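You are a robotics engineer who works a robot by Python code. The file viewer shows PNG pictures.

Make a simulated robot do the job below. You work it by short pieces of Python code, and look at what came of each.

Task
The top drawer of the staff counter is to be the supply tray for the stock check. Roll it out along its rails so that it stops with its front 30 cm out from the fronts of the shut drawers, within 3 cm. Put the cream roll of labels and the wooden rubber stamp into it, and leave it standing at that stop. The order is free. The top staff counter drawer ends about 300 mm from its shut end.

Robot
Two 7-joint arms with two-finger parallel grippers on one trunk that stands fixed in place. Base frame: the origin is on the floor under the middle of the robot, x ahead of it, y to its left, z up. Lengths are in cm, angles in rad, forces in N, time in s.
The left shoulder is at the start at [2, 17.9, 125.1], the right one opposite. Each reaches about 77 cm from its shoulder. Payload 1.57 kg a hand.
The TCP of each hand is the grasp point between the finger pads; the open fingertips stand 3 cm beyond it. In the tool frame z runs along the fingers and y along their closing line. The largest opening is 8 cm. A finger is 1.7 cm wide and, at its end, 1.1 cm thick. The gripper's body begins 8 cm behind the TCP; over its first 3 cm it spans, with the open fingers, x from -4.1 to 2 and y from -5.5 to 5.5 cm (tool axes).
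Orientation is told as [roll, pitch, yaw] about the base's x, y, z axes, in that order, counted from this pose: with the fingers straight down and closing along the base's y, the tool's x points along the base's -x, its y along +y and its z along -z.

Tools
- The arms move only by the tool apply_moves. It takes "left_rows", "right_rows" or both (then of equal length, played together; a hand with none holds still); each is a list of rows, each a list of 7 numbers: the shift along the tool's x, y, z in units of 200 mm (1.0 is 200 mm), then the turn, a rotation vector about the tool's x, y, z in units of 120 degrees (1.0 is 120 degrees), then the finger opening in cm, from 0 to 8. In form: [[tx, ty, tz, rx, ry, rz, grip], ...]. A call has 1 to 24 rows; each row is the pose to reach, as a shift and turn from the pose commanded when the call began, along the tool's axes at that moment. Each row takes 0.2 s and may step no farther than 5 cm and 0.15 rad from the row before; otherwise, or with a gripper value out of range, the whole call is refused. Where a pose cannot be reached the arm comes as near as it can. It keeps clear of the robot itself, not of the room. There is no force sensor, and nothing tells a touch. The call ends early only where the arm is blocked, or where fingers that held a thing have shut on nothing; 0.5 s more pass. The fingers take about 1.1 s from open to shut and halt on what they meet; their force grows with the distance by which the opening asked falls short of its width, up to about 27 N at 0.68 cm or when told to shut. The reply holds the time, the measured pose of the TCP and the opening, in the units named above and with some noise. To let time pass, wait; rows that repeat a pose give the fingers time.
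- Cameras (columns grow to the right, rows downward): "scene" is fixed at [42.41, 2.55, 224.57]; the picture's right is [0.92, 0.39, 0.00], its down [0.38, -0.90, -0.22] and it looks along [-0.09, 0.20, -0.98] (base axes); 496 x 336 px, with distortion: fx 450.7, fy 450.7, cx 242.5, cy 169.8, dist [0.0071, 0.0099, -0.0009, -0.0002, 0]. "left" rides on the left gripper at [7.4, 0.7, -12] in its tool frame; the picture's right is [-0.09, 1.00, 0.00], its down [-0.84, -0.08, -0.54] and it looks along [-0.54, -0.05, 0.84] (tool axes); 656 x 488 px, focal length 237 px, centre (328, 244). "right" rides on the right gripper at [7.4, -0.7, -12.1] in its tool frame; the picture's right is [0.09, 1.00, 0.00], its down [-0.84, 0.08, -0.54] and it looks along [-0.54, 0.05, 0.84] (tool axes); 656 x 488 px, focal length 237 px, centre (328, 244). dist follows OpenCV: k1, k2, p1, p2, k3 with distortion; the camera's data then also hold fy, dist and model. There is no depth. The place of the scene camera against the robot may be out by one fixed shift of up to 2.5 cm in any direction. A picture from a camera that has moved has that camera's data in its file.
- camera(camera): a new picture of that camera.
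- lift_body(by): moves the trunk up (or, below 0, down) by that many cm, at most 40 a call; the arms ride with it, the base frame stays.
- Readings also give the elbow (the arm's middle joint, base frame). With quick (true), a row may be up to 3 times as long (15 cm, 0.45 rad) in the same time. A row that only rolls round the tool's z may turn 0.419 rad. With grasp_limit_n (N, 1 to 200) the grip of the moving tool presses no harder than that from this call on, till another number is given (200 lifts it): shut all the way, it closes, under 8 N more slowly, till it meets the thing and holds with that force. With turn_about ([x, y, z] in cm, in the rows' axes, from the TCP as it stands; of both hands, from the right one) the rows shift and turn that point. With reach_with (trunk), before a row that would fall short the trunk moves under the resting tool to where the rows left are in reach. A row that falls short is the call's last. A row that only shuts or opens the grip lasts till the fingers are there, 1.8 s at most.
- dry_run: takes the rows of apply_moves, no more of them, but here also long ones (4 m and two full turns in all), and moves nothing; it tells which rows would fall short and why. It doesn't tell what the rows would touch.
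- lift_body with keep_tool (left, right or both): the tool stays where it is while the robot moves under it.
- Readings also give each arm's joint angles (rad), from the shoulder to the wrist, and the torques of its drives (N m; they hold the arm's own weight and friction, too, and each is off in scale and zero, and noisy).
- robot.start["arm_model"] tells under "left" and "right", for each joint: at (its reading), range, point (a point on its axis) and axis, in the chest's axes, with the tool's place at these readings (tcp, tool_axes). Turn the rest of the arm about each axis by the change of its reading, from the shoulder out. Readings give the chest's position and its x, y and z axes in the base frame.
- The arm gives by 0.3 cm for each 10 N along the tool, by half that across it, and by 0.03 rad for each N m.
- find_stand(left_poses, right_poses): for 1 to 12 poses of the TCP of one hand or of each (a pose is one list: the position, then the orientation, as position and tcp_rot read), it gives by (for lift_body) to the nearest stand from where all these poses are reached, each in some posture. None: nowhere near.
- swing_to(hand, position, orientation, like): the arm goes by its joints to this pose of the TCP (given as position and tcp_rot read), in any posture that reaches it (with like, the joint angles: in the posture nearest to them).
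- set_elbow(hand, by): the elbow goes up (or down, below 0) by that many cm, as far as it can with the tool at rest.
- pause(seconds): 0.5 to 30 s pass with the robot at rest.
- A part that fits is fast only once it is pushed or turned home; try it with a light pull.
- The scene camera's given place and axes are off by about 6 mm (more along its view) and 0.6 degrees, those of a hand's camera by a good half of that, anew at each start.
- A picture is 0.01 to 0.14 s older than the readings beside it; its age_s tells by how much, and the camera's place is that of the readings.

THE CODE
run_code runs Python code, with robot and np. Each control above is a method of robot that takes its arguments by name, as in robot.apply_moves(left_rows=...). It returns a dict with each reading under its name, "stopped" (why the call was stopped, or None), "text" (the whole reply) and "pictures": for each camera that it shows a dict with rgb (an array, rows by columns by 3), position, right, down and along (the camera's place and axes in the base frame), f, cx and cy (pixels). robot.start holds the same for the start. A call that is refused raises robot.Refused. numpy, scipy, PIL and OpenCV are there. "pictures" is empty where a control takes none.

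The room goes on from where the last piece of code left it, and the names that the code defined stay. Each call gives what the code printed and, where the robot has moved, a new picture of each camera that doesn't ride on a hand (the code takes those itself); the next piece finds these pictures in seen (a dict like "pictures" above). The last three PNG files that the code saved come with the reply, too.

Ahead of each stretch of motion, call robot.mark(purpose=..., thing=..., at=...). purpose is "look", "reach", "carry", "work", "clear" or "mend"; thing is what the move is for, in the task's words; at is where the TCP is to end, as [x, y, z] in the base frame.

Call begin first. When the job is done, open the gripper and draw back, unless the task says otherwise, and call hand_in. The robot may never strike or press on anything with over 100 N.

Request:
begin()

```text
The code runs in /workdir/runs/start0.
clock: 0.0
left_position: [31.93, 37.48, 117.83]
left_tcp_rot: [0.001, -0.001, 0.002]
left_gripper_width: 8.01
left_joint angles: [-0.115, 1.939, 0.309, 1.854, 1.974, -1.635, 0.375]
left_joint torques: [8.87, 9.63, 6.19, -1.91, 0.04, -0.16, -0.09]
left_elbow: [5.96, 44.73, 136.27]
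right_position: [39.52, 6.39, 119.0]
right_tcp_rot: [0.002, 0.001, -0.002]
right_gripper_width: 8.0
right_joint angles: [1.854, 0.103, -1.433, 1.36, -1.325, 1.787, -1.84]
right_joint torques: [12.92, 1.27, 6.37, -0.98, -0.19, -0.09, 0.02]
right_elbow: [30.0, -18.16, 133.65]
trunk travel left (down, up): [-30.4, 26.6]
chest position: [-0.01, -0.0, 125.06]
chest axes: [[1.0, -0.0002, 0.0], [0.0002, 1.0, 0.0], [0.0, 0.0, 1.0]]
at 0 s; pictures: scene
```

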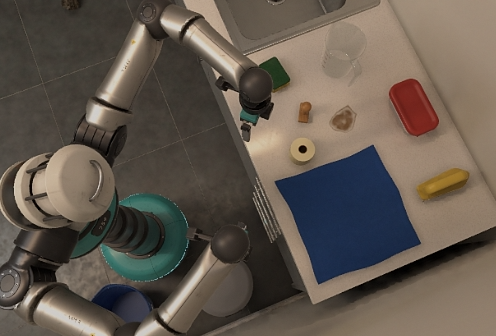

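```python
from PIL import Image
import cv2
print(robot.start.keys())
print(robot.start['arm_model'])
def save(p,name,s=2):
    im=Image.fromarray(np.asarray(p['rgb']).astype(np.uint8)); im=im.resize((int(im.width*s),int(im.height*s)),Image.LANCZOS); im.save(name)
P={}
for c in ['scene','left','right']:
    r=robot.camera(camera=c); P[c]=r['pictures'][c]
    print(c,{k:v for k,v in P[c].items() if k!='rgb'})
    save(P[c],c+'.png',3 if c=='scene' else 2)
```

```text
dict_keys(['stopped', 'text', 'clock', 'left_position', 'left_tcp_rot', 'left_gripper_width', 'left_joint angles', 'left_joint torques', 'left_elbow', 'right_position', 'right_tcp_rot', 'right_gripper_width', 'right_joint angles', 'right_joint torques', 'right_elbow', 'trunk travel left (down, up)', 'chest position', 'chest axes', 'pictures', 'arm_model'])
{'left': {'at': [-0.11589, 1.93924, 0.30823, 1.85337, 1.97344, -1.63485, 0.37472], 'range': [[-1.15192, 2.96706], [-0.40143, 2.56563], [-2.56563, 2.56563], [0.03491, 2.51327], [-2.86234, 2.86234], [-2.00713, 2.00713], [-3.00197, 3.00197]], 'point': [[2.0, 11.32, 0.0], [2.0, 17.92, 0.0], [2.36, 26.07, 3.13], [5.99, 44.78, 10.9], [14.86, 44.09, 12.56], [31.84, 37.42, 13.74], [31.84, 37.42, 8.24]], 'axis': [[0.0, -1.0, 0.0], [0.9933, 0.0, -0.1157], [-0.0417, -0.9329, -0.3577], [0.1984, 0.3432, -0.9181], [-0.9288, 0.365, -0.0643], [-0.3658, -0.9307, -0.0001], [-0.0002, 0.0, 1.0]], 'slides': [False, False, False, False, False, False, False], 'tcp': [31.84, 37.42, -7.26], 'tool_axes': [[-1.0, -0.0002, -0.0002], [-0.0002, 1.0, 0.0], [0.0002, 0.0, -1.0]]}, 'right': {'at': [1.85354, 0.10332, -1.43344, 1.35874, -1.32505, 1.78722, -1.83905], 'range': [[-1.15192, 2.96706], [-0.40143, 2.56563], [-2.56563, 2.56563], [0.03491, 2.51327], [-2.86234, 2.86234], [-2.00713, 2.00713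], [-3.00197, 3.00197]], 'point': [[2.0, -11.32, 0.0], [2.0, -17.92, 0.0], [10.34, -18.82, 2.42], [29.98, -18.14, 8.53], [34.82, -10.91, 11.05], [39.57, 6.3, 14.98], [39.57, 6.3, 9.48]], 'axis': [[0.0, -1.0, 0.0], [0.279, 0.0, -0.9603], [0.9552, -0.1032, 0.2775], [-0.2899, -0.1362, 0.9473], [0.2595, 0.9415, 0.2148], [-0.964, 0.2657, 0.0], [0.0, 0.0001, -1.0]], 'slides': [False, False, False, False, False, False, False], 'tcp': [39.57, 6.3, -6.02], 'tool_axes': [[-1.0, 0.0008, 0.0], [0.0008, 1.0, 0.0001], [0.0, 0.0001, -1.0]]}}
scene {'position': array([ 42.41,   2.55, 224.57]), 'right': array([0.9221, 0.3869, 0.    ]), 'down': array([ 0.3774, -0.8995, -0.22  ]), 'along': array([-0.0851,  0.2028, -0.9755]), 'f': 450.7, 'cx': 242.5, 'cy': 169.8, 'fy': 450.7, 'dist': array([ 0.0071,  0.0099, -0.0009, -0.0002,  0.    ]), 'model': 'radial', 'age_s': 0.099}
left {'position': array([ 24.5 ,  38.06, 129.84]), 'right': array([ 9.270e-02,  9.957e-01, -9.000e-04]), 'down': array([ 0.8361, -0.0774,  0.5431]), 'along': array([ 0.5407, -0.051 , -0.8396]), 'f': 237.3, 'cx': 328.0, 'cy': 244.0, 'age_s': 0.031}
right {'position': array([ 32.29,   5.63, 131.25]), 'right': array([-0.0924,  0.9957,  0.0011]), 'down': array([0.8371, 0.0771, 0.5416]), 'along': array([ 0.5391,  0.0509, -0.8407]), 'f': 237.3, 'cx': 328.0, 'cy': 244.0, 'age_s': 0.051}
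at 0 s; pictures: scene.png, left.png, right.png
```

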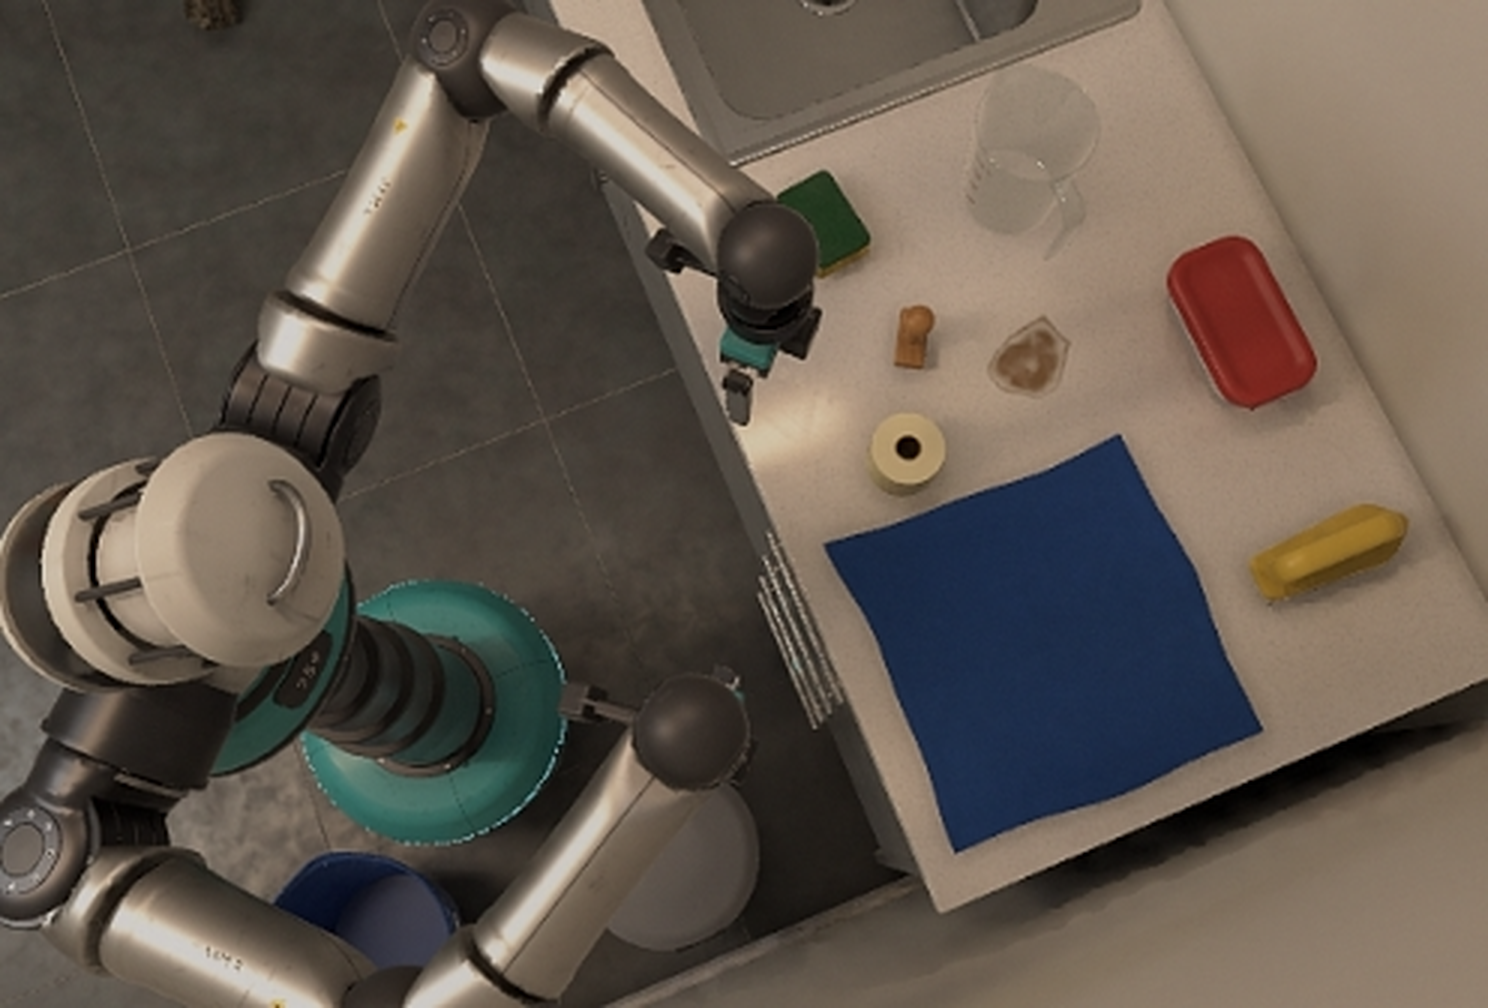

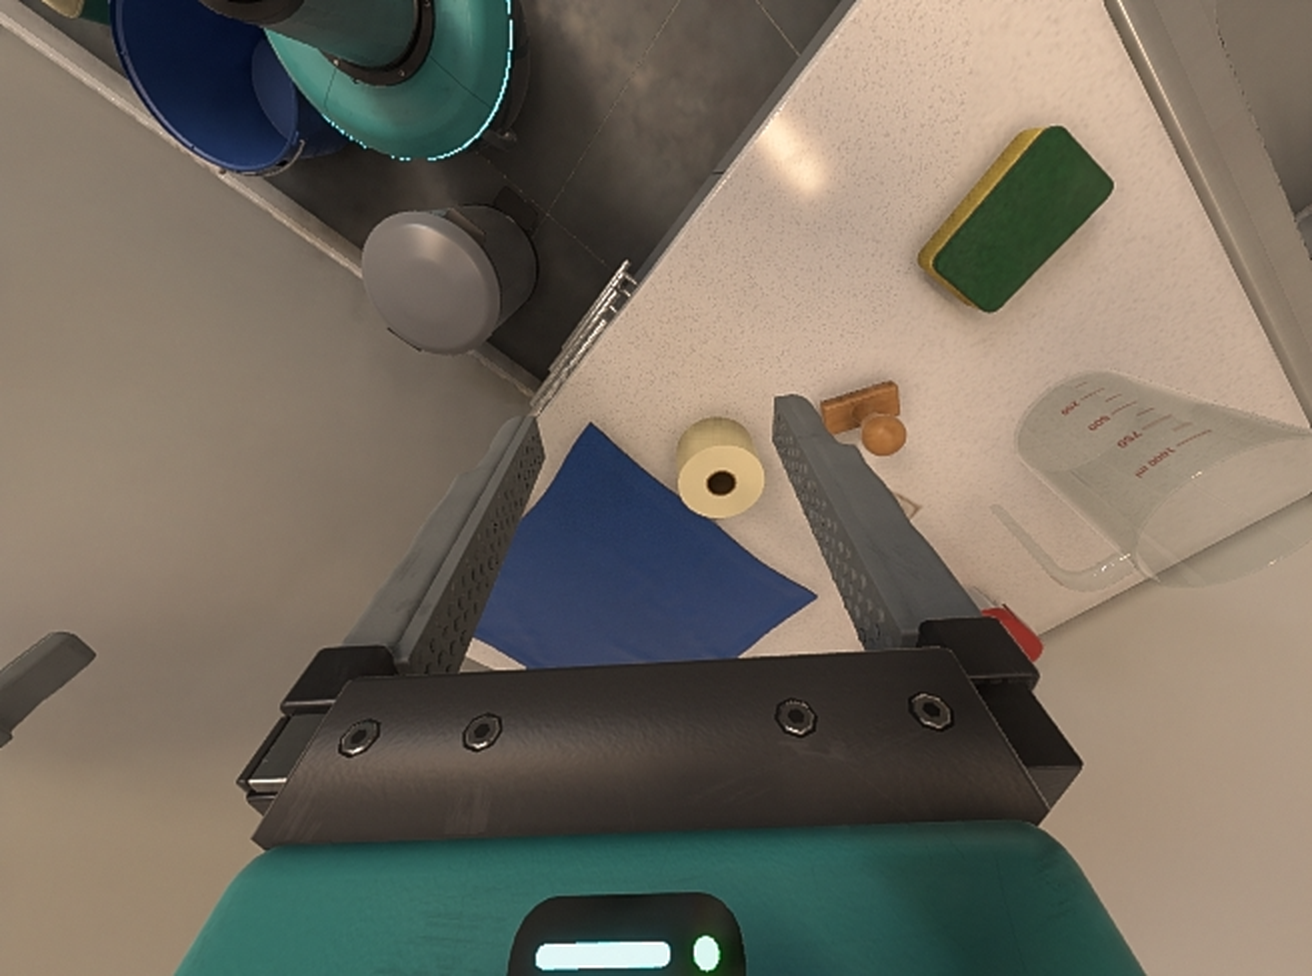

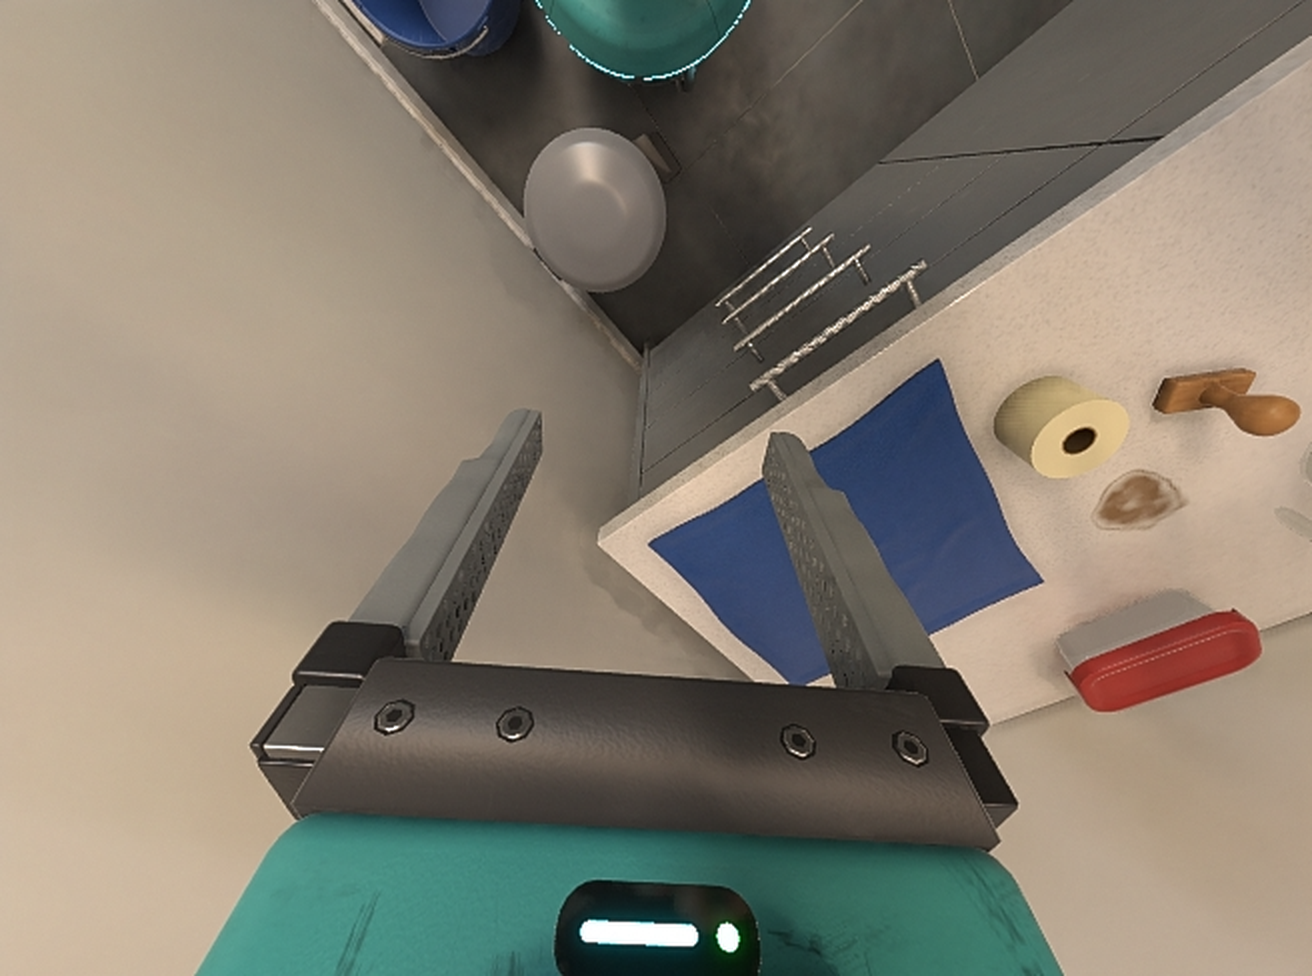

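```python
np.set_printoptions(precision=2,suppress=True)
def ray(p,u,v,s=1):
    u=(u+0.5)/s-0.5; v=(v+0.5)/s-0.5
    x=(u-p['cx'])/p['f']; y=(v-p['cy'])/p.get('fy',p['f'])
    if 'dist' in p:
        K=np.array([[p['f'],0,p['cx']],[0,p['fy'],p['cy']],[0,0,1]])
        x,y=cv2.undistortPoints(np.array([[[u,v]]],float),K,np.array(p['dist']))[0,0]
    d=np.array(p['along'])+x*np.array(p['right'])+y*np.array(p['down'])
    return np.array(p['position'],float),d/np.linalg.norm(d)
def tri(rs):
    A=np.zeros((3,3));b=np.zeros(3)
    for o,d in rs:
        M=np.eye(3)-np.outer(d,d);A+=M;b+=M@o
    X=np.linalg.solve(A,b)
    return X,np.array([np.linalg.norm(np.cross(X-o,d)) for o,d in rs])
def onz(r,z):
    o,d=r; return o+d*(z-o[2])/d[2]
def proj(p,X,s=1):
    q=np.array(X,float)-p['position']; z=q@p['along']
    return (np.array([p['cx']+p['f']*(q@p['right'])/z,p['cy']+p['f']*(q@p['down'])/z])+0.5)*s-0.5
S=lambda u,v:ray(P['scene'],u,v,3); L=lambda u,v:ray(P['left'],u,v,2); R=lambda u,v:ray(P['right'],u,v,2)
for n,rs in dict(A=[S(826,546),L(590,422),R(938,360)],B=[S(1119,435),L(817,596),R(1043,581)],C=[S(956,853),R(649,544)],cc=[S(941,912),R(598,542)],roll=[S(908,447),L(720,483),R(1078,439)],ball=[S(918,320),L(884,434),R(1272,414)]).items():
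    print(n,*tri(rs), tri(rs[1:]) if len(rs)>2 else '')
def crop(p,box,name,s=6):
    im=Image.fromarray(np.asarray(p['rgb']).astype(np.uint8)).crop(box); im.resize((im.width*s,im.height*s),Image.BICUBIC).save(name)
crop(P['right'],(340,100,500,220),'a.png',8)
crop(P['left'],(250,110,470,270),'b.png',6)
crop(P['scene'],(230,90,340,260),'c.png',7)
```

```text
A [41.78 30.49 91.88] [0.55 0.26 0.78] (array([42.27, 30.56, 91.3 ]), array([0.45, 0.45]))
B [64.79 52.23 92.32] [0.54 0.3  0.7 ] (array([65.62, 52.52, 91.65]), array([0.38, 0.38]))
C [63.51  7.71 93.24] [0.08 0.08] 
cc [64.23  2.3  92.6 ] [0.2 0.2] 
roll [45.65 41.3  97.12] [0.74 0.11 0.81] (array([46.33, 41.42, 96.42]), array([0.31, 0.31]))
ball [41.87 53.56 98.09] [0.74 0.2  0.78] (array([42.43, 53.82, 97.51]), array([0.37, 0.37]))
at 0 s; pictures: a.png, b.png, c.png
```

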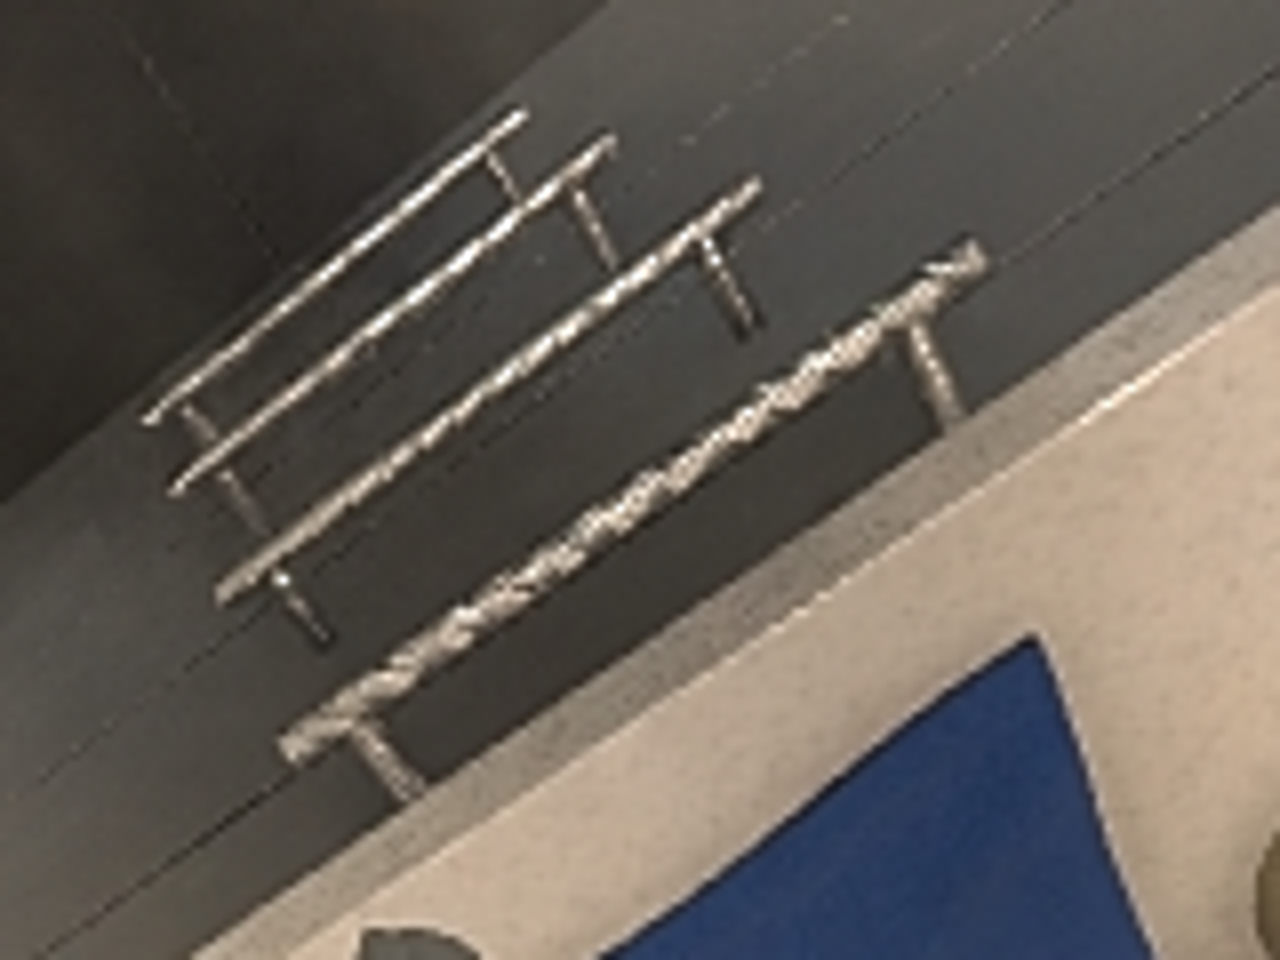

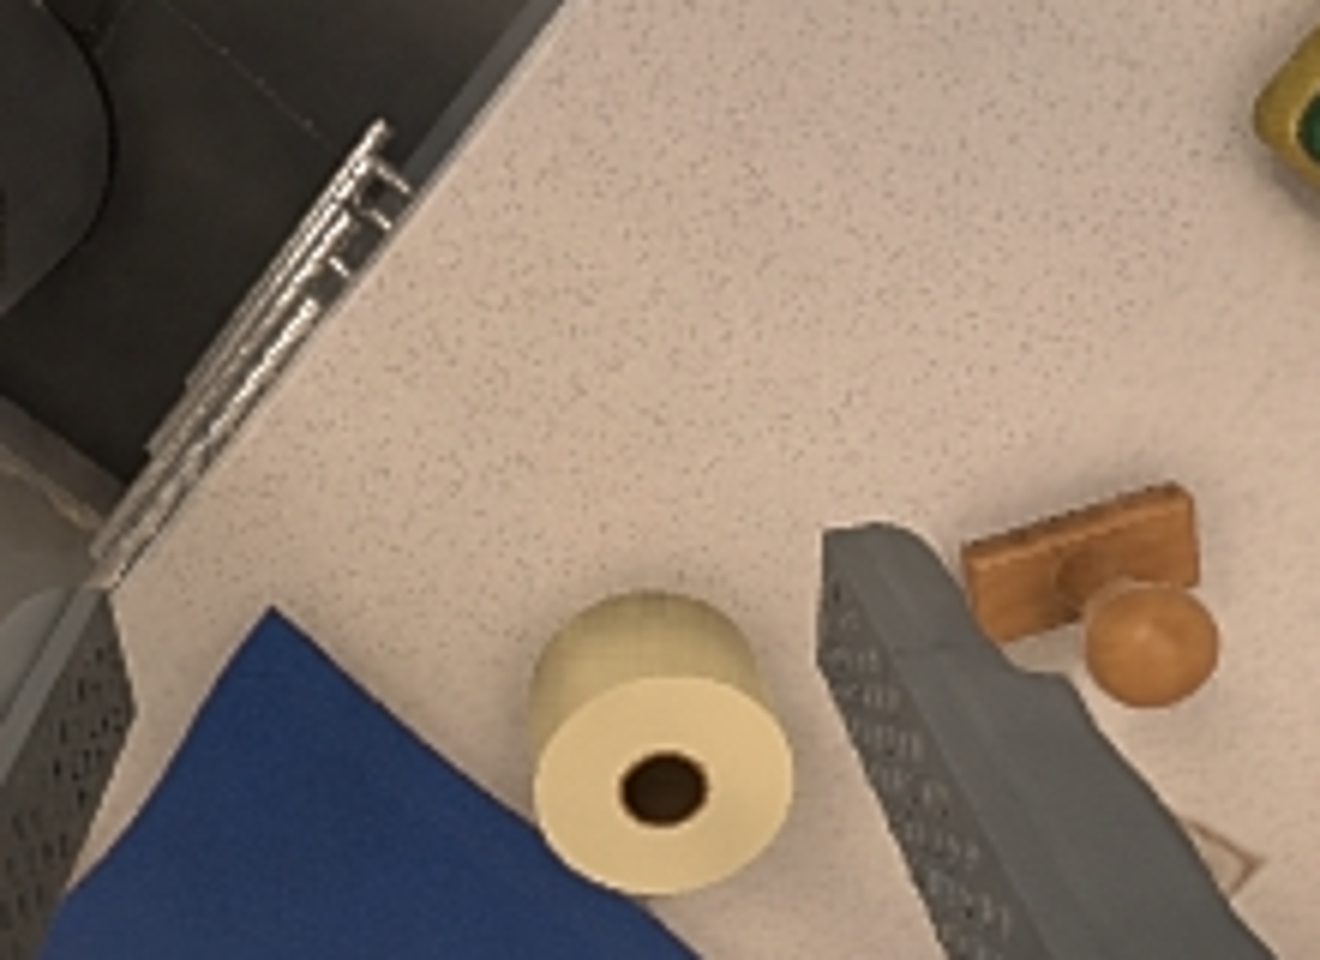

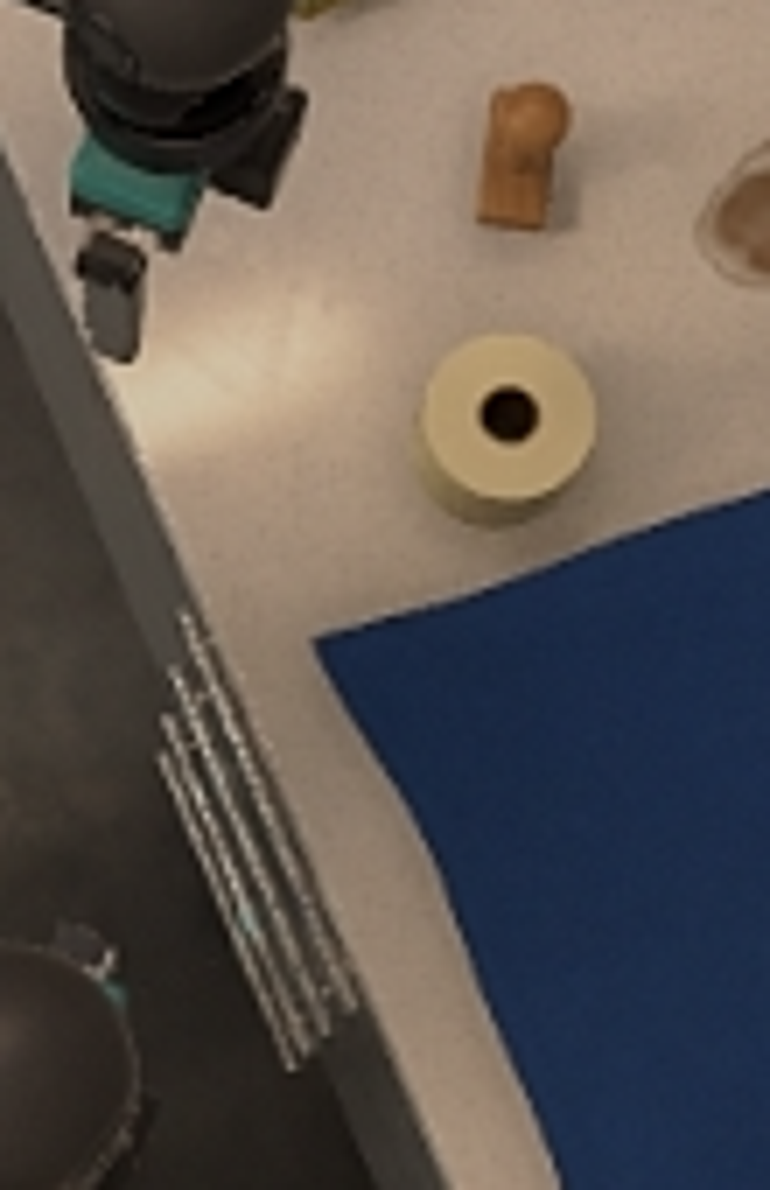

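```python
def cr(p,box,s): return lambda u,v: ray(p,box[0]+(u+.5)/s-.5,box[1]+(v+.5)/s-.5)
Ra=cr(P['right'],(340,100),8); Lb=cr(P['left'],(250,110),6); Sc=cr(P['scene'],(230,90),7)
print('h1 e1',*tri([Ra(982,255),Lb(312,300),Sc(186,612)]),tri([Ra(982,255),Lb(312,300)]))
print('h1 e2',*tri([Ra(285,752),Sc(352,1008)]))
print('h2 e1',*tri([Ra(760,182),Lb(348,212),Sc(174,668)]))
print('h2 e2',*tri([Ra(218,598),Sc(327,1037)]))
print('h3 e1',*tri([Ra(615,140),Sc(166,714)]))
print('h4 e1',*tri([Ra(526,114),Lb(384,122),Sc(162,752)]))
print('h4 e2',*tri([Ra(143,421),Sc(293,1070)]))
for z in [91,91.5,92]:
    print(z)
    for nm,pts in [('R',[R(598,542),Ra(330,960),Ra(1280,290),R(1312,60)]),('L',[Lb(130,580),L(865,0)]),('S',[S(941,912),S(745,455),S(549,0)])]:
        X=np.array([onz(r,z) for r in pts]); d=X[-1]-X[0]; print(nm,X[:,:2].tolist().__repr__()[:0],X[:,:2].ravel(),np.degrees(np.arctan2(d[1],d[0])))
print('stamp base L',[onz(Lb(*q),92.8) for q in [(968,560),(1190,492),(1198,582),(992,645)]])
print('stamp base S',[onz(Sc(*q),92.8) for q in [(478,215),(545,222),(493,90)]])
print('roll L',[onz(Lb(*q),96.5) for q in [(534,790),(794,775),(665,677),(662,893),(664,789)]])
print('roll S',[onz(Sc(*q),96.5) for q in [(422,416),(597,416),(510,333),(510,500)]])
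print('bin',tri([R(595,208),L(432,282),S(680,868)]))
print('wall floor',[onz(R(*q),0) for q in [(640,350),(340,0)]],[onz(S(*q),0) for q in [(900,878),(615,1005)]])
```

```text
h1 e1 [35.54 31.73 81.82] [0.79 0.22 0.59] (array([35.93, 31.83, 81.25]), array([0.46, 0.46]))
h1 e2 [48.74 17.16 85.07] [0.32 0.32]
h2 e1 [35.39 31.82 67.52] [0.8  0.21 0.65]
h2 e2 [48.62 16.97 72.44] [0.1 0.1]
h3 e1 [35.41 30.7  57.9 ] [0.67 0.67]
h4 e1 [35.38 31.9  41.42] [0.83 0.27 0.68]
h4 e2 [48.5  17.06 47.83] [0.06 0.06]
91
R  [65.58  2.37 51.71 17.51 35.65 32.87 21.86 46.74] 134.57822299794557
L  [40.67 26.45 16.75 51.  ] 134.25695918857463
S  [64.47  2.09 30.07 36.32 -9.86 75.91] 135.19814857358605
91.5
R  [65.16  2.41 51.46 17.36 35.61 32.53 21.99 46.23] 134.57822299794557
L  [40.47 26.6  16.85 50.83] 134.25695918857463
S  [64.39  2.09 30.11 36.2  -9.67 75.63] 135.19814857358605
92
R  [64.75  2.45 51.22 17.22 35.56 32.2  22.12 45.72] 134.57822299794557
L  [40.26 26.75 16.95 50.67] 134.25695918857463
S  [64.3   2.09 30.16 36.07 -9.47 75.36] 135.19814857358605
stamp base L [array([41.49, 50.37, 92.8 ]), array([40.04, 56.17, 92.8 ]), array([42.76, 56.86, 92.8 ]), array([44.21, 51.31, 92.8 ])]
stamp base S [array([40.57, 50.9 , 92.8 ]), array([43.39, 51.73, 92.8 ]), array([39.07, 56.58, 92.8 ])]
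roll L [array([45.59, 37.84, 96.5 ]), array([45.76, 44.99, 96.5 ]), array([42.4 , 41.51, 96.5 ]), array([49.46, 41.29, 96.5 ]), array([45.89, 41.42, 96.5 ])]
roll S [array([41.66, 40.35, 96.5 ]), array([48.45, 43.2 , 96.5 ]), array([43.76, 45.18, 96.5 ]), array([46.38, 38.39, 96.5 ])]
bin (array([37.6 , -6.1 , 31.23]), array([1.16, 1.08, 1.47]))
wall floor [array([71.45,  4.81,  0.  ]), array([  7.81, -59.34,   0.  ])] [array([71.58,  4.13,  0.  ]), array([ 37.22, -31.18,   0.  ])]
at 0 s; pictures: none, as the robot has not moved
```

```python
from scipy.spatial.transform import Rotation as Rot, Slerp
R0=np.diag([-1.,1,-1])
def Rof(rpy): return Rot.from_euler('xyz',rpy).as_matrix()@R0
def rpyof(Rm): return Rot.from_matrix(Rm@R0.T).as_euler('xyz')
ang=np.radians(44.8)
D=np.array([np.cos(ang),np.sin(ang),0]);T=np.array([-np.sin(ang),np.cos(ang),0]);Z=np.array([0,0,1.])
def W(d,t,z): return d*D+t*T+z*Z
def dtz(X): X=np.array(X); return np.array([X@D,X@T,X[2]])
am=robot.start['arm_model']
cmd={h:(np.array(am[h]['tcp'])+np.array([0,0,125.06]),np.array(am[h]['tool_axes']).T) for h in ['left','right']}
cmd={h:(p,Rot.from_matrix(Rm).as_matrix()) for h,(p,Rm) in cmd.items()}
def row(h,p,Rm,g):
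    p0,Rc=cmd[h]
    return list(Rc.T@(np.array(p)-p0)/20)+list(Rot.from_matrix(Rc.T@Rm).as_rotvec()/np.radians(120))+[float(g)]
def Rh(th,sx=1,ph=0):
    th=np.radians(th);ph=np.radians(ph)
    z=np.sin(th)*D-np.cos(th)*Z; x=sx*T; y=np.cross(z,x)
    z2=np.cos(ph)*z+np.sin(ph)*T; return np.array([np.cross(y,z2),y,z2]).T
for h in ['right','left']:
  for sx in [1,-1]:
    for ph in ([0,25] if h=='right' else [0,-25]):
        Rg=Rh(50,sx,ph); g=W(47.6,-13,81.5)
        rows=[row(h,g-10*Rg[:,2],Rg,4),row(h,g,Rg,4)]+[row(h,g-k*D,Rg,4) for k in [5,10,15,20,25,30]]+[row(h,g-30*D-5*Rg[:,2],Rg,4)]
        try:
            r=robot.dry_run(**{h+'_rows':rows}); print(h,sx,ph,r['text'])
        except robot.Refused as e: print(h,sx,ph,'REF',e)
print(r.keys())
```

```text
right 1 0 right hand would fall short: row 1, 2, 3, 4, 5, 6, 7, 8, 9 (row 1: joint 5 at its end (1 is at the shoulder); short by 2.1 cm and 0.07 rad; no clear posture reaches the last pose from here; it does with the tool turned by [-0.052, 0.209, 0.14] rad about the base axes; with reach_with the robot looks for a place from which the rows are in reach)
right 1 25 every row is in reach
right -1 0 right hand would fall short: row 1, 2, 3, 4, 5, 6, 7, 8, 9 (row 1: joint 5 at its end (1 is at the shoulder); short by 2.1 cm and 0.157 rad; another posture of the arm reaches the last pose; with reach_with the robot looks for a place from which the rows are in reach)
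right -1 25 right hand would fall short: row 1, 2, 3, 4, 5, 6, 7, 8, 9 (row 1: joint 5, 7 at its end (1 is at the shoulder); short by 3.0 cm and 0.227 rad; another posture of the arm reaches the last pose; with reach_with the robot looks for a place from which the rows are in reach)
left 1 0 left hand would fall short: row 1, 2, 3, 4, 5, 6, 7, 8, 9 (row 1: joint 1, 2 at its end (1 is at the shoulder); short by 10.0 cm and 0.332 rad; no clear posture reaches the last pose from here; it does with the tool turned by [-0.052, 0.209, 0.14] rad about the base axes; with reach_with the robot looks for a place from which the rows are in reach)
left 1 -25 left hand would fall short: row 1, 2, 3, 4, 5, 6, 7, 8, 9 (row 1: joint 1, 2 at its end (1 is at the shoulder); short by 7.3 cm and 0.297 rad; no clear posture reaches the last pose from here; with reach_with the robot looks for a place from which the rows are in reach)
left -1 0 left hand would fall short: row 6, 7, 8, 9 (row 6: the arm would meet the robot's body; short by 1.7 cm and 0.0 rad; another posture of the arm reaches the last pose; with reach_with the robot looks for a place from which the rows are in reach)
left -1 -25 left hand would fall short: row 6, 7, 8, 9 (row 6: the arm would meet the robot's body; short by 0.7 cm and 0.0 rad; no clear posture reaches the last pose from here; it does with the tool turned by [0.244, 0.244, 0.401] rad about the base axes; with reach_with the robot looks for a place from which the rows are in reach)
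dict_keys(['stopped', 'text', 'left hand would fall short', 'pictures'])
at 0 s; pictures: scene
```

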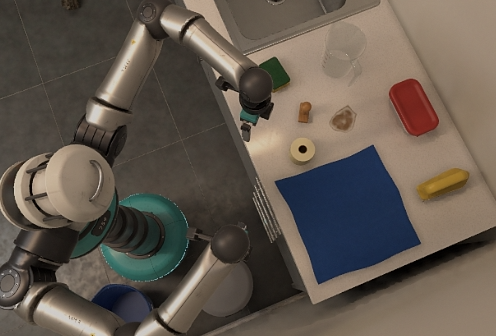

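```python
print('post h2',dtz(onz(Ra(703,232),67.2)),dtz(onz(Ra(752,332),67.2)),dtz(onz(Ra(268,562),67.2)),dtz(onz(Ra(328,642),67.2)))
for z in [81,81.5,82,83]:
    print('bar',z,dtz(onz(Ra(982,255),z)),dtz(onz(Ra(285,752),z)),'posts',dtz(onz(Ra(910,305),z)),dtz(onz(Ra(342,712),z)))
print('edge',[dtz(onz(r,91.5)) for r in [R(598,542),Ra(330,960),Ra(1280,290),R(1312,60),Lb(130,580),L(865,0)]])
def ond(r,d): 
    o,v=r; return o+v*(d-o@D)/(v@D)
print('seam',dtz(ond(R(1165,138),51.5)),dtz(ond(R(880,163),51.5)),'h seam',dtz(ond(Ra(1280,65),51.5)),dtz(ond(Ra(50,955),51.5)),'end',dtz(ond(R(642,490),51.5)))
print('edge bottom',dtz(ond(Ra(1280,205),48)))
print('wall', dtz(onz(R(640,350),0)),dtz(onz(R(340,0),0)))
print('side thing',[onz(S(800,335),z)-cmd['left'][0] for z in [126,130,134]])
def fk(h,q,chest=np.array([0,0,125.06])):
    m=am[h]; M=np.eye(4); pts=[]
    for i in range(7):
        a=np.array(m['axis'][i]);a/=np.linalg.norm(a);p=np.array(m['point'][i])
        pts.append(M[:3,:3]@p+M[:3,3]+chest)
        Ri=Rot.from_rotvec(a*(q[i]-m['at'][i])).as_matrix();E=np.eye(4);E[:3,:3]=Ri;E[:3,3]=p-Ri@p;M=M@E
    return M[:3,:3]@np.array(m['tcp'])+M[:3,3]+chest,M[:3,:3]@np.array(m['tool_axes']).T,np.array(pts)
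from scipy.optimize import least_squares
def ik(h,p,Rm,q0,chest=np.array([0,0,125.06])):
    rg=np.array(am[h]['range']);q0=np.clip(q0,rg[:,0]+.02,rg[:,1]-.02)
    def f(q):
        a,b,_=fk(h,q,chest);return np.r_[a-p,30*Rot.from_matrix(b@Rm.T).as_rotvec(),0.3*(q-q0)]
    s=least_squares(f,q0,bounds=(rg[:,0],rg[:,1]));return s.x,np.linalg.norm(s.fun[:6])
def interp(a,b,n):
    sl=Slerp([0,1],Rot.from_matrix([a[1],b[1]]));return [(a[0]+(b[0]-a[0])*s,sl(s).as_matrix()) for s in np.arange(1,n+1)/n]
for th,ph in [(50,25),(55,20),(55,25),(60,25),(60,30),(55,15)]:
    Rg=Rh(th,1,ph); g=W(47.6,-14,81.5)-1.2*Rg[:,2];h='right'
    wp=[g-10*Rg[:,2],g,g-15*D,g-30*D,g-30*D-5*Rg[:,2]]
    r=robot.dry_run(right_rows=[row(h,w,Rg,4) for w in wp]); print(th,ph,r['text'])
    q=np.array(am[h]['at']);a=cmd[h]
    for w in wp:
        for p_,R_ in interp(a,(w,Rg),8): q,e=ik(h,p_,R_,q)
        a=(w,Rg);pts=fk(h,q)[2];print('   ',q,round(e,2),'elb',dtz(pts[3]),'wr',dtz(pts[5]))
```

```text
post h2 [48.32 -4.84 67.2 ] [51.91 -4.96 67.2 ] [ 48.22 -20.66  67.2 ] [ 51.79 -20.58  67.2 ]
bar 81 [48.45 -2.87 81.  ] [ 48.29 -22.78  81.  ] posts [48.4  -4.67 81.  ] [ 48.32 -20.95  81.  ]
bar 81.5 [48.23 -3.03 81.5 ] [ 48.07 -22.74  81.5 ] posts [48.19 -4.81 81.5 ] [ 48.1  -20.93  81.5 ]
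bar 82 [48.02 -3.19 82.  ] [ 47.86 -22.7   82.  ] posts [47.98 -4.95 82.  ] [ 47.89 -20.9   82.  ]
bar 83 [47.59 -3.5  83.  ] [ 47.43 -22.62  83.  ] posts [47.55 -5.23 83.  ] [ 47.46 -20.86  83.  ]
edge [array([ 47.94, -44.2 ,  91.5 ]), array([ 48.75, -23.94,  91.5 ]), array([48.19, -2.  , 91.5 ]), array([48.17, 17.31, 91.5 ]), array([47.45, -9.64, 91.5 ]), array([47.77, 24.2 , 91.5 ])]
seam [51.5  16.06 82.11] [51.5  16.08 22.09] h seam [51.5   6.63 75.23] [ 51.5  -32.96  75.66] end [ 51.5  -41.41  79.74]
edge bottom [48.   -0.37 88.86]
wall [ 54.09 -46.93   0.  ] [-36.27 -47.61   0.  ]
side thing [array([1.69, 0.51, 8.2 ]), array([ 2.05, -0.93, 12.2 ]), array([ 2.41, -2.36, 16.2 ])]
50 25 every row is in reach
    [ 0.91  0.32 -1.5   1.42 -1.82  0.43 -1.66] 0.0 elb [  0.24 -34.71 107.71] wr [ 25.24 -27.61 100.26]
    [ 0.8  -0.09 -1.37  0.79 -1.5   0.44 -2.24] 0.0 elb [  7.55 -25.04 105.45] wr [ 32.19 -23.38  94.44]
    [ 0.58  0.44 -1.39  1.62 -2.21  0.42 -1.55] 0.0 elb [ -7.14 -32.11 102.35] wr [ 17.19 -23.38  94.43]
    [ 0.29  0.86 -1.33  2.02 -2.42  0.32 -1.51] 0.0 elb [-20.73 -33.12 104.96] wr [  2.19 -23.38  94.43]
    [ 0.31  1.04 -1.35  2.16 -2.36  0.28 -1.52] 0.0 elb [-23.75 -35.07 108.95] wr [ -1.28 -25.49  97.35]
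55 20 every row is in reach
    [ 0.8   0.35 -1.46  1.53 -2.31  0.38 -1.31] 0.0 elb [ -1.81 -33.87 105.63] wr [ 22.82 -25.01  98.86]
    [ 0.87 -0.04 -1.64  0.91 -1.61  0.16 -1.92] 0.03 elb [  7.2  -26.78 106.17] wr [ 30.5  -21.57  93.49]
    [ 0.42  0.43 -1.26  1.66 -2.49  0.41 -1.47] 0.0 elb [ -9.42 -29.53 100.26] wr [ 15.51 -21.59  93.47]
    [ 0.08  0.83 -1.17  2.02 -2.66  0.28 -1.45] 0.0 elb [-23.1  -30.03 103.58] wr [  0.51 -21.59  93.47]
    [ 0.02  1.01 -1.13  2.16 -2.65  0.24 -1.42] 0.0 elb [-26.45 -31.74 107.36] wr [ -3.34 -23.3   96.16]
55 25 every row is in reach
    [ 0.86  0.35 -1.5   1.43 -1.79  0.33 -1.78] 0.01 elb [ -1.05 -34.49 106.68] wr [ 23.69 -27.6   98.25]
    [ 0.74 -0.08 -1.3   0.79 -1.41  0.4  -2.44] 0.01 elb [  6.58 -24.6  104.34] wr [ 31.12 -23.38  93.05]
    [ 0.51  0.45 -1.33  1.6  -2.14  0.34 -1.72] 0.0 elb [ -8.39 -31.12 101.42] wr [ 16.12 -23.38  93.04]
    [ 0.22  0.86 -1.29  1.98 -2.3   0.22 -1.71] 0.0 elb [-21.64 -32.27 104.62] wr [  1.12 -23.38  93.04]
    [ 0.26  1.04 -1.35  2.11 -2.23  0.14 -1.73] 0.0 elb [-24.41 -34.54 108.79] wr [ -2.59 -25.49  95.64]
60 25 every row is in reach
    [ 0.76  0.36 -1.43  1.41 -1.65  0.26 -2.04] 0.02 elb [ -2.53 -33.51 104.95] wr [ 22.32 -27.59  96.11]
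    [ 0.66 -0.09 -1.17  0.77 -1.33  0.4  -2.71] 0.01 elb [  5.73 -23.45 103.1 ] wr [ 30.17 -23.38  91.57]
    [ 0.46  0.45 -1.3   1.57 -1.98  0.26 -1.97] 0.0 elb [ -9.28 -30.31 100.77] wr [ 15.18 -23.38  91.56]
    [ 0.24  0.86 -1.36  1.93 -2.05  0.07 -2.  ] 0.0 elb [-21.57 -32.49 104.79] wr [  0.18 -23.38  91.56]
    [ 0.4   1.05 -1.56  2.05 -2.03 -0.06 -1.95] 0.0 elb [-23.35 -35.66 109.42] wr [ -3.75 -25.49  93.83]
60 30 every row is in reach
    [ 0.67  0.3  -1.21  1.28 -1.39  0.49 -2.45] 0.01 elb [ -2.41 -31.47 103.21] wr [ 23.45 -30.09  95.45]
    [ 0.68 -0.17 -1.04  0.59 -1.23  0.58 -2.93] 0.01 elb [  7.32 -22.34 103.97] wr [ 30.95 -25.1   91.12]
    [ 0.49  0.44 -1.3   1.5  -1.51  0.32 -2.41] 0.0 elb [ -8.53 -30.71 101.11] wr [ 15.95 -25.1   91.11]
    [ 0.15  0.83 -1.19  1.88 -1.34  0.25 -2.73] 0.0 elb [-22.05 -31.21 103.93] wr [  0.95 -25.1   91.12]
    [ 0.03  0.98 -1.04  1.98 -1.18  0.32 -2.89] 0.0 elb [-25.86 -31.66 106.8 ] wr [ -2.8  -27.6   93.28]
55 15 every row is in reach
    [ 0.74  0.34 -1.42  1.61 -2.64  0.5  -1.05] 0.0 elb [ -2.35 -32.71 104.28] wr [ 22.12 -22.34  99.34]
    [ 0.83 -0.03 -1.59  0.98 -2.45  0.21 -1.15] 0.0 elb [  6.54 -26.47 105.35] wr [ 30.03 -19.74  93.8 ]
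    [ 0.45  0.43 -1.34  1.7  -2.86  0.45 -1.08] 0.0 elb [ -9.16 -29.8  100.45] wr [ 15.04 -19.75  93.8 ]
    [-0.07  0.77 -1.04  2.06 -2.86  0.36 -1.36] 0.0 elb [-24.48 -27.15 102.48] wr [  0.04 -19.75  93.8 ]
    [-0.19  0.93 -0.94  2.21 -2.85  0.33 -1.35] 0.0 elb [-28.19 -28.36 105.96] wr [ -3.92 -21.04  96.57]
at 0 s; pictures: scene
```

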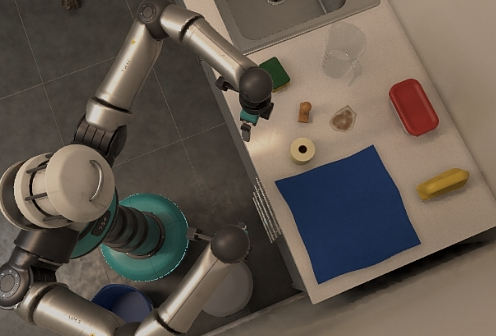

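```python
grip={'left':8.0,'right':8.0}
def ease(n,a=0.3):
    t=np.linspace(0,1,2001);v=np.minimum(1,np.minimum(t,1-t)/a);s=np.cumsum(v);s=(s-s[0])/(s[-1]-s[0])
    return np.interp(np.arange(1,n+1)/n,t,s)
def chaikin(pts,k=4,r=6):
    pts=[np.array(p,float) for p in pts];out=[pts[0]]
    for i in range(1,len(pts)-1):
        a,b,c=pts[i-1:i+2];la,lc=np.linalg.norm(a-b),np.linalg.norm(c-b)
        p=b+(a-b)/la*min(r,la*.5);q=b+(c-b)/lc*min(r,lc*.5)
        out+=[(1-u)**2*p+2*u*(1-u)*b+u*u*q for u in np.linspace(0,1,12)]
    return np.array(out+[pts[-1]])
def plan(h,pts,Rm=None,g=None,n=None,rs=(0,1),gs=(0,1),v=3.5,r=6):
    p0,Rc=cmd[h];Rm=Rc if Rm is None else Rm;g=grip[h] if g is None else g
    c=chaikin([p0]+list(pts),r=r);l=np.r_[0,np.cumsum(np.linalg.norm(np.diff(c,axis=0),axis=1))]
    a=Rot.from_matrix(Rc.T@Rm).magnitude()
    if n is None: n=int(min(24,max(3,np.ceil(max(l[-1]/v,a/0.135/(rs[1]-rs[0]))/0.7))))
    sl=Slerp([0,1],Rot.from_matrix([Rc,Rm]));out=[]
    for s in ease(n):
        p=np.array([np.interp(s*l[-1],l,c[:,k]) for k in range(3)])
        u=float(np.clip((s-rs[0])/(rs[1]-rs[0]),0,1));w=float(np.clip((s-gs[0])/(gs[1]-gs[0]),0,1))
        out.append((p,sl(u).as_matrix(),grip[h]+(g-grip[h])*w))
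    return out
def rowsof(pl): return {h+'_rows':[row(h,*x) for x in v] for h,v in pl.items()}
def dry(**pl): print('dry:',{h:len(v) for h,v in pl.items()},robot.dry_run(**rowsof(pl))['text'])
def show(r,hs):
    print('stopped',r['stopped'],'clock',r.get('clock'),'chest',r.get('chest position'))
    for h in hs: print(h,np.array(r[h+'_position']),'dtz',dtz(r[h+'_position']),'err',np.array(r[h+'_position'])-cmd[h][0],'rot',np.round(r[h+'_tcp_rot'],3).tolist(),'rerr',round(Rot.from_matrix(Rof(r[h+'_tcp_rot']).T@cmd[h][1]).magnitude(),3),'w',r[h+'_gripper_width'],'elbow dtz',dtz(r[h+'_elbow']),'\n  q',r[h+'_joint angles'],'tau',r[h+'_joint torques'])
def go(kw={},**pl):
    global last
    r=robot.apply_moves(**rowsof(pl),**kw);last=r
    for h,v in pl.items(): cmd[h]=(v[-1][0],v[-1][1]);grip[h]=v[-1][2]
    show(r,pl.keys())
    if r['stopped'] or 'short' in r['text']: print(r['text'])
    return r
def cam(c,name=None,s=2):
    p=robot.camera(camera=c)['pictures'][c];save(p,(name or c)+'.png',s);return p
Rg=Rh(55,1,22);bar=W(47.9,-13.2,81.9);gp=bar-1.2*Rg[:,2]
pre=gp-7*Rg[:,2]
pl=plan('right',[pre-5*Rg[:,2],pre],Rg,4.0,rs=(0,.92))
dry(right=pl)
print(robot.dry_run(right_rows=[row('right',*x) for x in pl]+[row('right',w,Rg,4) for w in [gp,gp-30*D,gp-30*D-5*Rg[:,2]]])['text'])
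```

```text
dry: {'right': 15} every row is in reach
every row is in reach
at 0 s; pictures: scene
```

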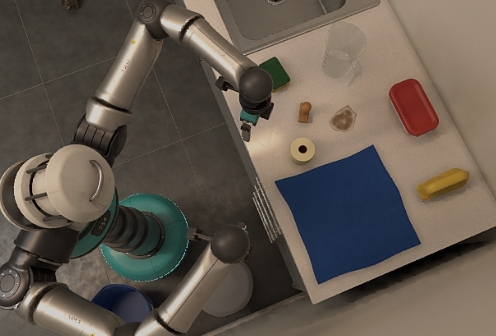

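```python
robot.mark(purpose='reach',thing='top drawer of the staff counter',at=gp.tolist())
r=go(right=pl)
P1=cam('right')
for t in [-22.7,-3.2]: print(proj(P1,W(47.9,t,81.9),2))
```

```text
stopped None clock 3.4 chest [-0.01, 0.01, 125.06]
right [41.08 17.85 86.11] dtz [ 41.73 -16.28  86.11] err [ 0.05  0.03 -0.15] rot [0.998, 0.214, -0.471] rerr 0.005 w 4.01 elbow dtz [  1.53 -32.53 106.11] 
  q [0.853, 0.237, -1.536, 1.363, -2.147, 0.3, -1.424] tau [11.3, -1.96, 6.2, 4.1, -0.16, -0.73, 0.02]
[640.53 579.67]
[679.2  127.07]
at 3 s; pictures: scene, right.png
```

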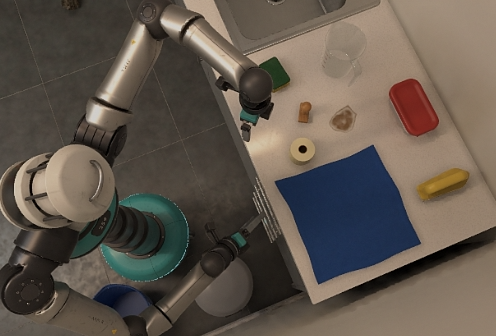

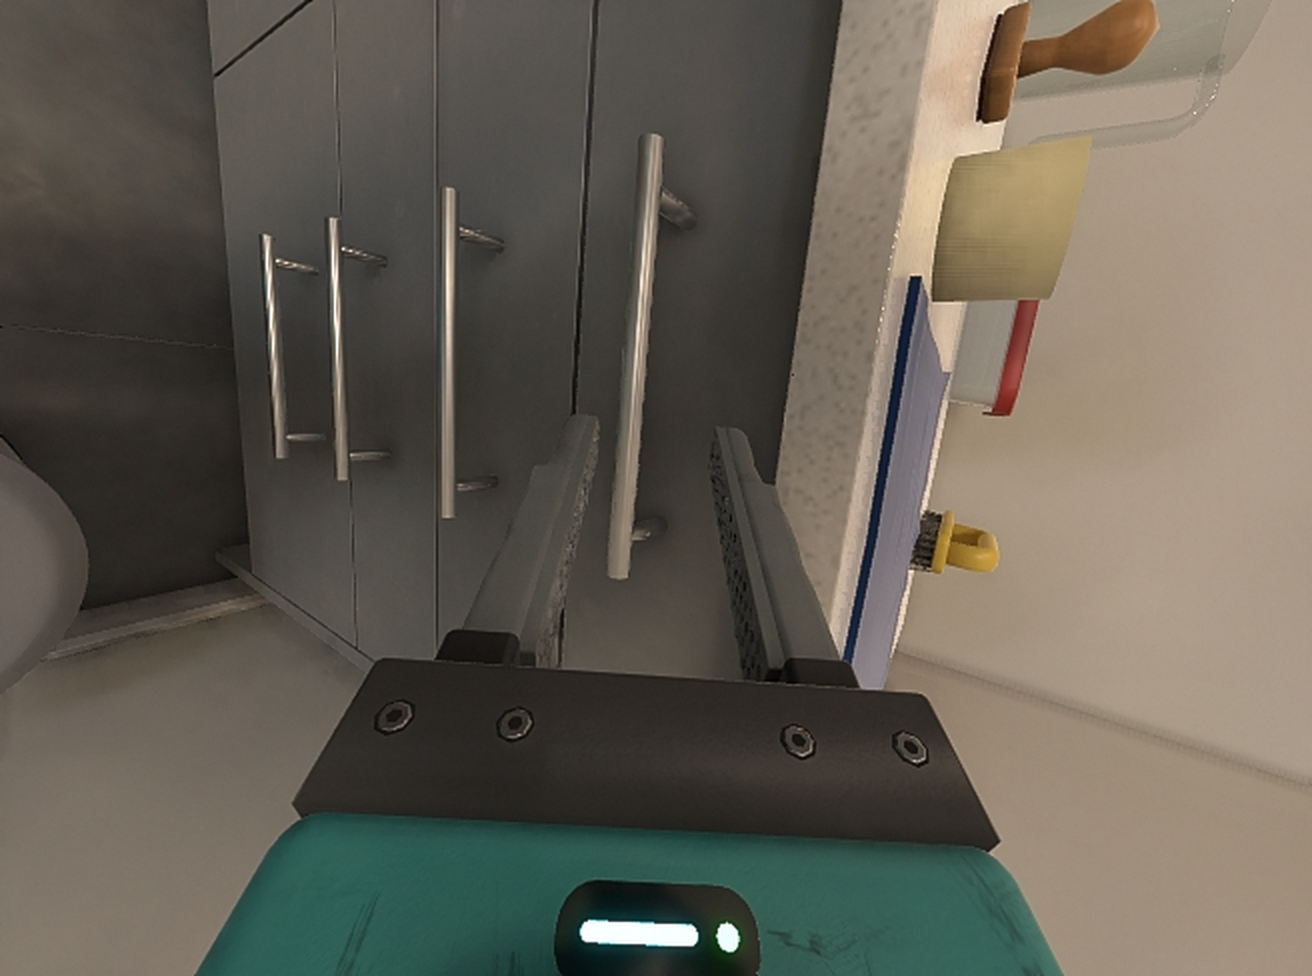

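```python
R1=lambda u,v:ray(P1,u,v,2)
def pt(n,rs): X,e=tri(rs);print(n,X,'dtz',dtz(X),e);return X
e1=pt('e1',[Ra(982,255),R1(651,136)]);e2=pt('e2',[Ra(285,752),R1(618,577)])
pt('e1 L',[Lb(312,300),R1(651,136)])
pt('h2e1',[Ra(760,182),R1(449,188)]);pt('h2e2',[Ra(218,598),R1(448,517)])
pt('h2 post1 foot',[Ra(752,332),R1(500,243)]);pt('h2 post2 foot',[Ra(328,642),R1(494,482)])
pt('h4e1',[Ra(526,114),R1(265,235)]);pt('h4e2',[Ra(143,421),R1(282,457)])
pt('cloth A',[R(938,360),L(590,422),R1(921,277)])
pt('ball',[L(884,434),R(1272,414),R1(1118,35)])
for q in [(938,0),(865,450)]: print('top edge',dtz(ond(R1(*q),48.2)))
for q in [(843,0),(778,470)]: print('bot edge',dtz(ond(R1(*q),48.2)))
for q in [(597,0),(574,410)]: print('seam',dtz(ond(R1(*q),52)))
print(P1['position'],dtz(P1['position']))
```

```text
e1 [36.57 32.77 79.68] dtz [49.04 -2.52 79.68] [0.07 0.07]
e2 [50.62 17.83 80.24] dtz [ 48.49 -23.02  80.24] [0.21 0.21]
e1 L [36.   31.58 80.38] dtz [47.8  -2.95 80.38] [0.33 0.33]
h2e1 [36.51 32.81 64.81] dtz [49.03 -2.45 64.81] [0.17 0.17]
h2e2 [50.44 17.89 66.06] dtz [ 48.4  -22.85  66.06] [0.21 0.21]
h2 post1 foot [40.67 33.95 65.01] dtz [52.78 -4.57 65.01] [0.09 0.09]
h2 post2 foot [51.69 21.96 65.93] dtz [ 52.15 -20.84  65.93] [0.25 0.25]
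h4e1 [36.69 33.58 35.29] dtz [49.7  -2.03 35.29] [0.25 0.25]
h4e2 [49.63 17.83 41.82] dtz [ 47.79 -22.32  41.82] [0.11 0.11]
cloth A [42.41 30.49 91.24] dtz [51.58 -8.25 91.24] [0.38 0.55 0.27]
ball [42.75 54.1  97.1 ] dtz [68.45  8.27 97.1 ] [0.47 0.39 0.31]
top edge [48.2  -1.32 90.73]
top edge [ 48.2  -15.2   90.85]
bot edge [48.2  -0.42 87.79]
bot edge [ 48.2  -16.42  87.78]
seam [52.    6.41 73.35]
seam [ 52.   -15.23  73.27]
[30.91 11.02 93.7 ] [ 29.7  -13.96  93.7 ]
at 3 s; pictures: none, as the robot has not moved
```

```python
bar=W(48.35,-13.0,80.25);gp=bar-1.2*Rg[:,2]
pl=plan('right',[gp-4*Rg[:,2],gp],Rg,2.8,n=6,r=2)
dry(right=pl)
robot.mark(purpose='reach',thing='top drawer of the staff counter',at=gp.tolist())
r=go(right=pl)
P2=cam('right');PL2=cam('left')
for t in [-22.8,-2.8]: print(proj(P2,W(48.35,t,80.25),2))
```

```text
dry: {'right': 6} every row is in reach
stopped None clock 5.0 chest [-0.01, -0.0, 125.05]
right [43.08 24.01 80.92] dtz [ 47.49 -13.32  80.92] err [-0.06  0.13  0.03] rot [0.999, 0.221, -0.463] rerr 0.008 w 2.78 elbow dtz [  7.38 -23.31 104.76] 
  q [0.761, -0.141, -1.41, 0.707, -1.307, 0.295, -2.471] tau [11.53, -4.2, 3.95, 3.97, -0.05, -0.42, -0.02]
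[627.87 733.95]
[682.04  98.63]
at 5 s; pictures: scene, right.png, left.png
```

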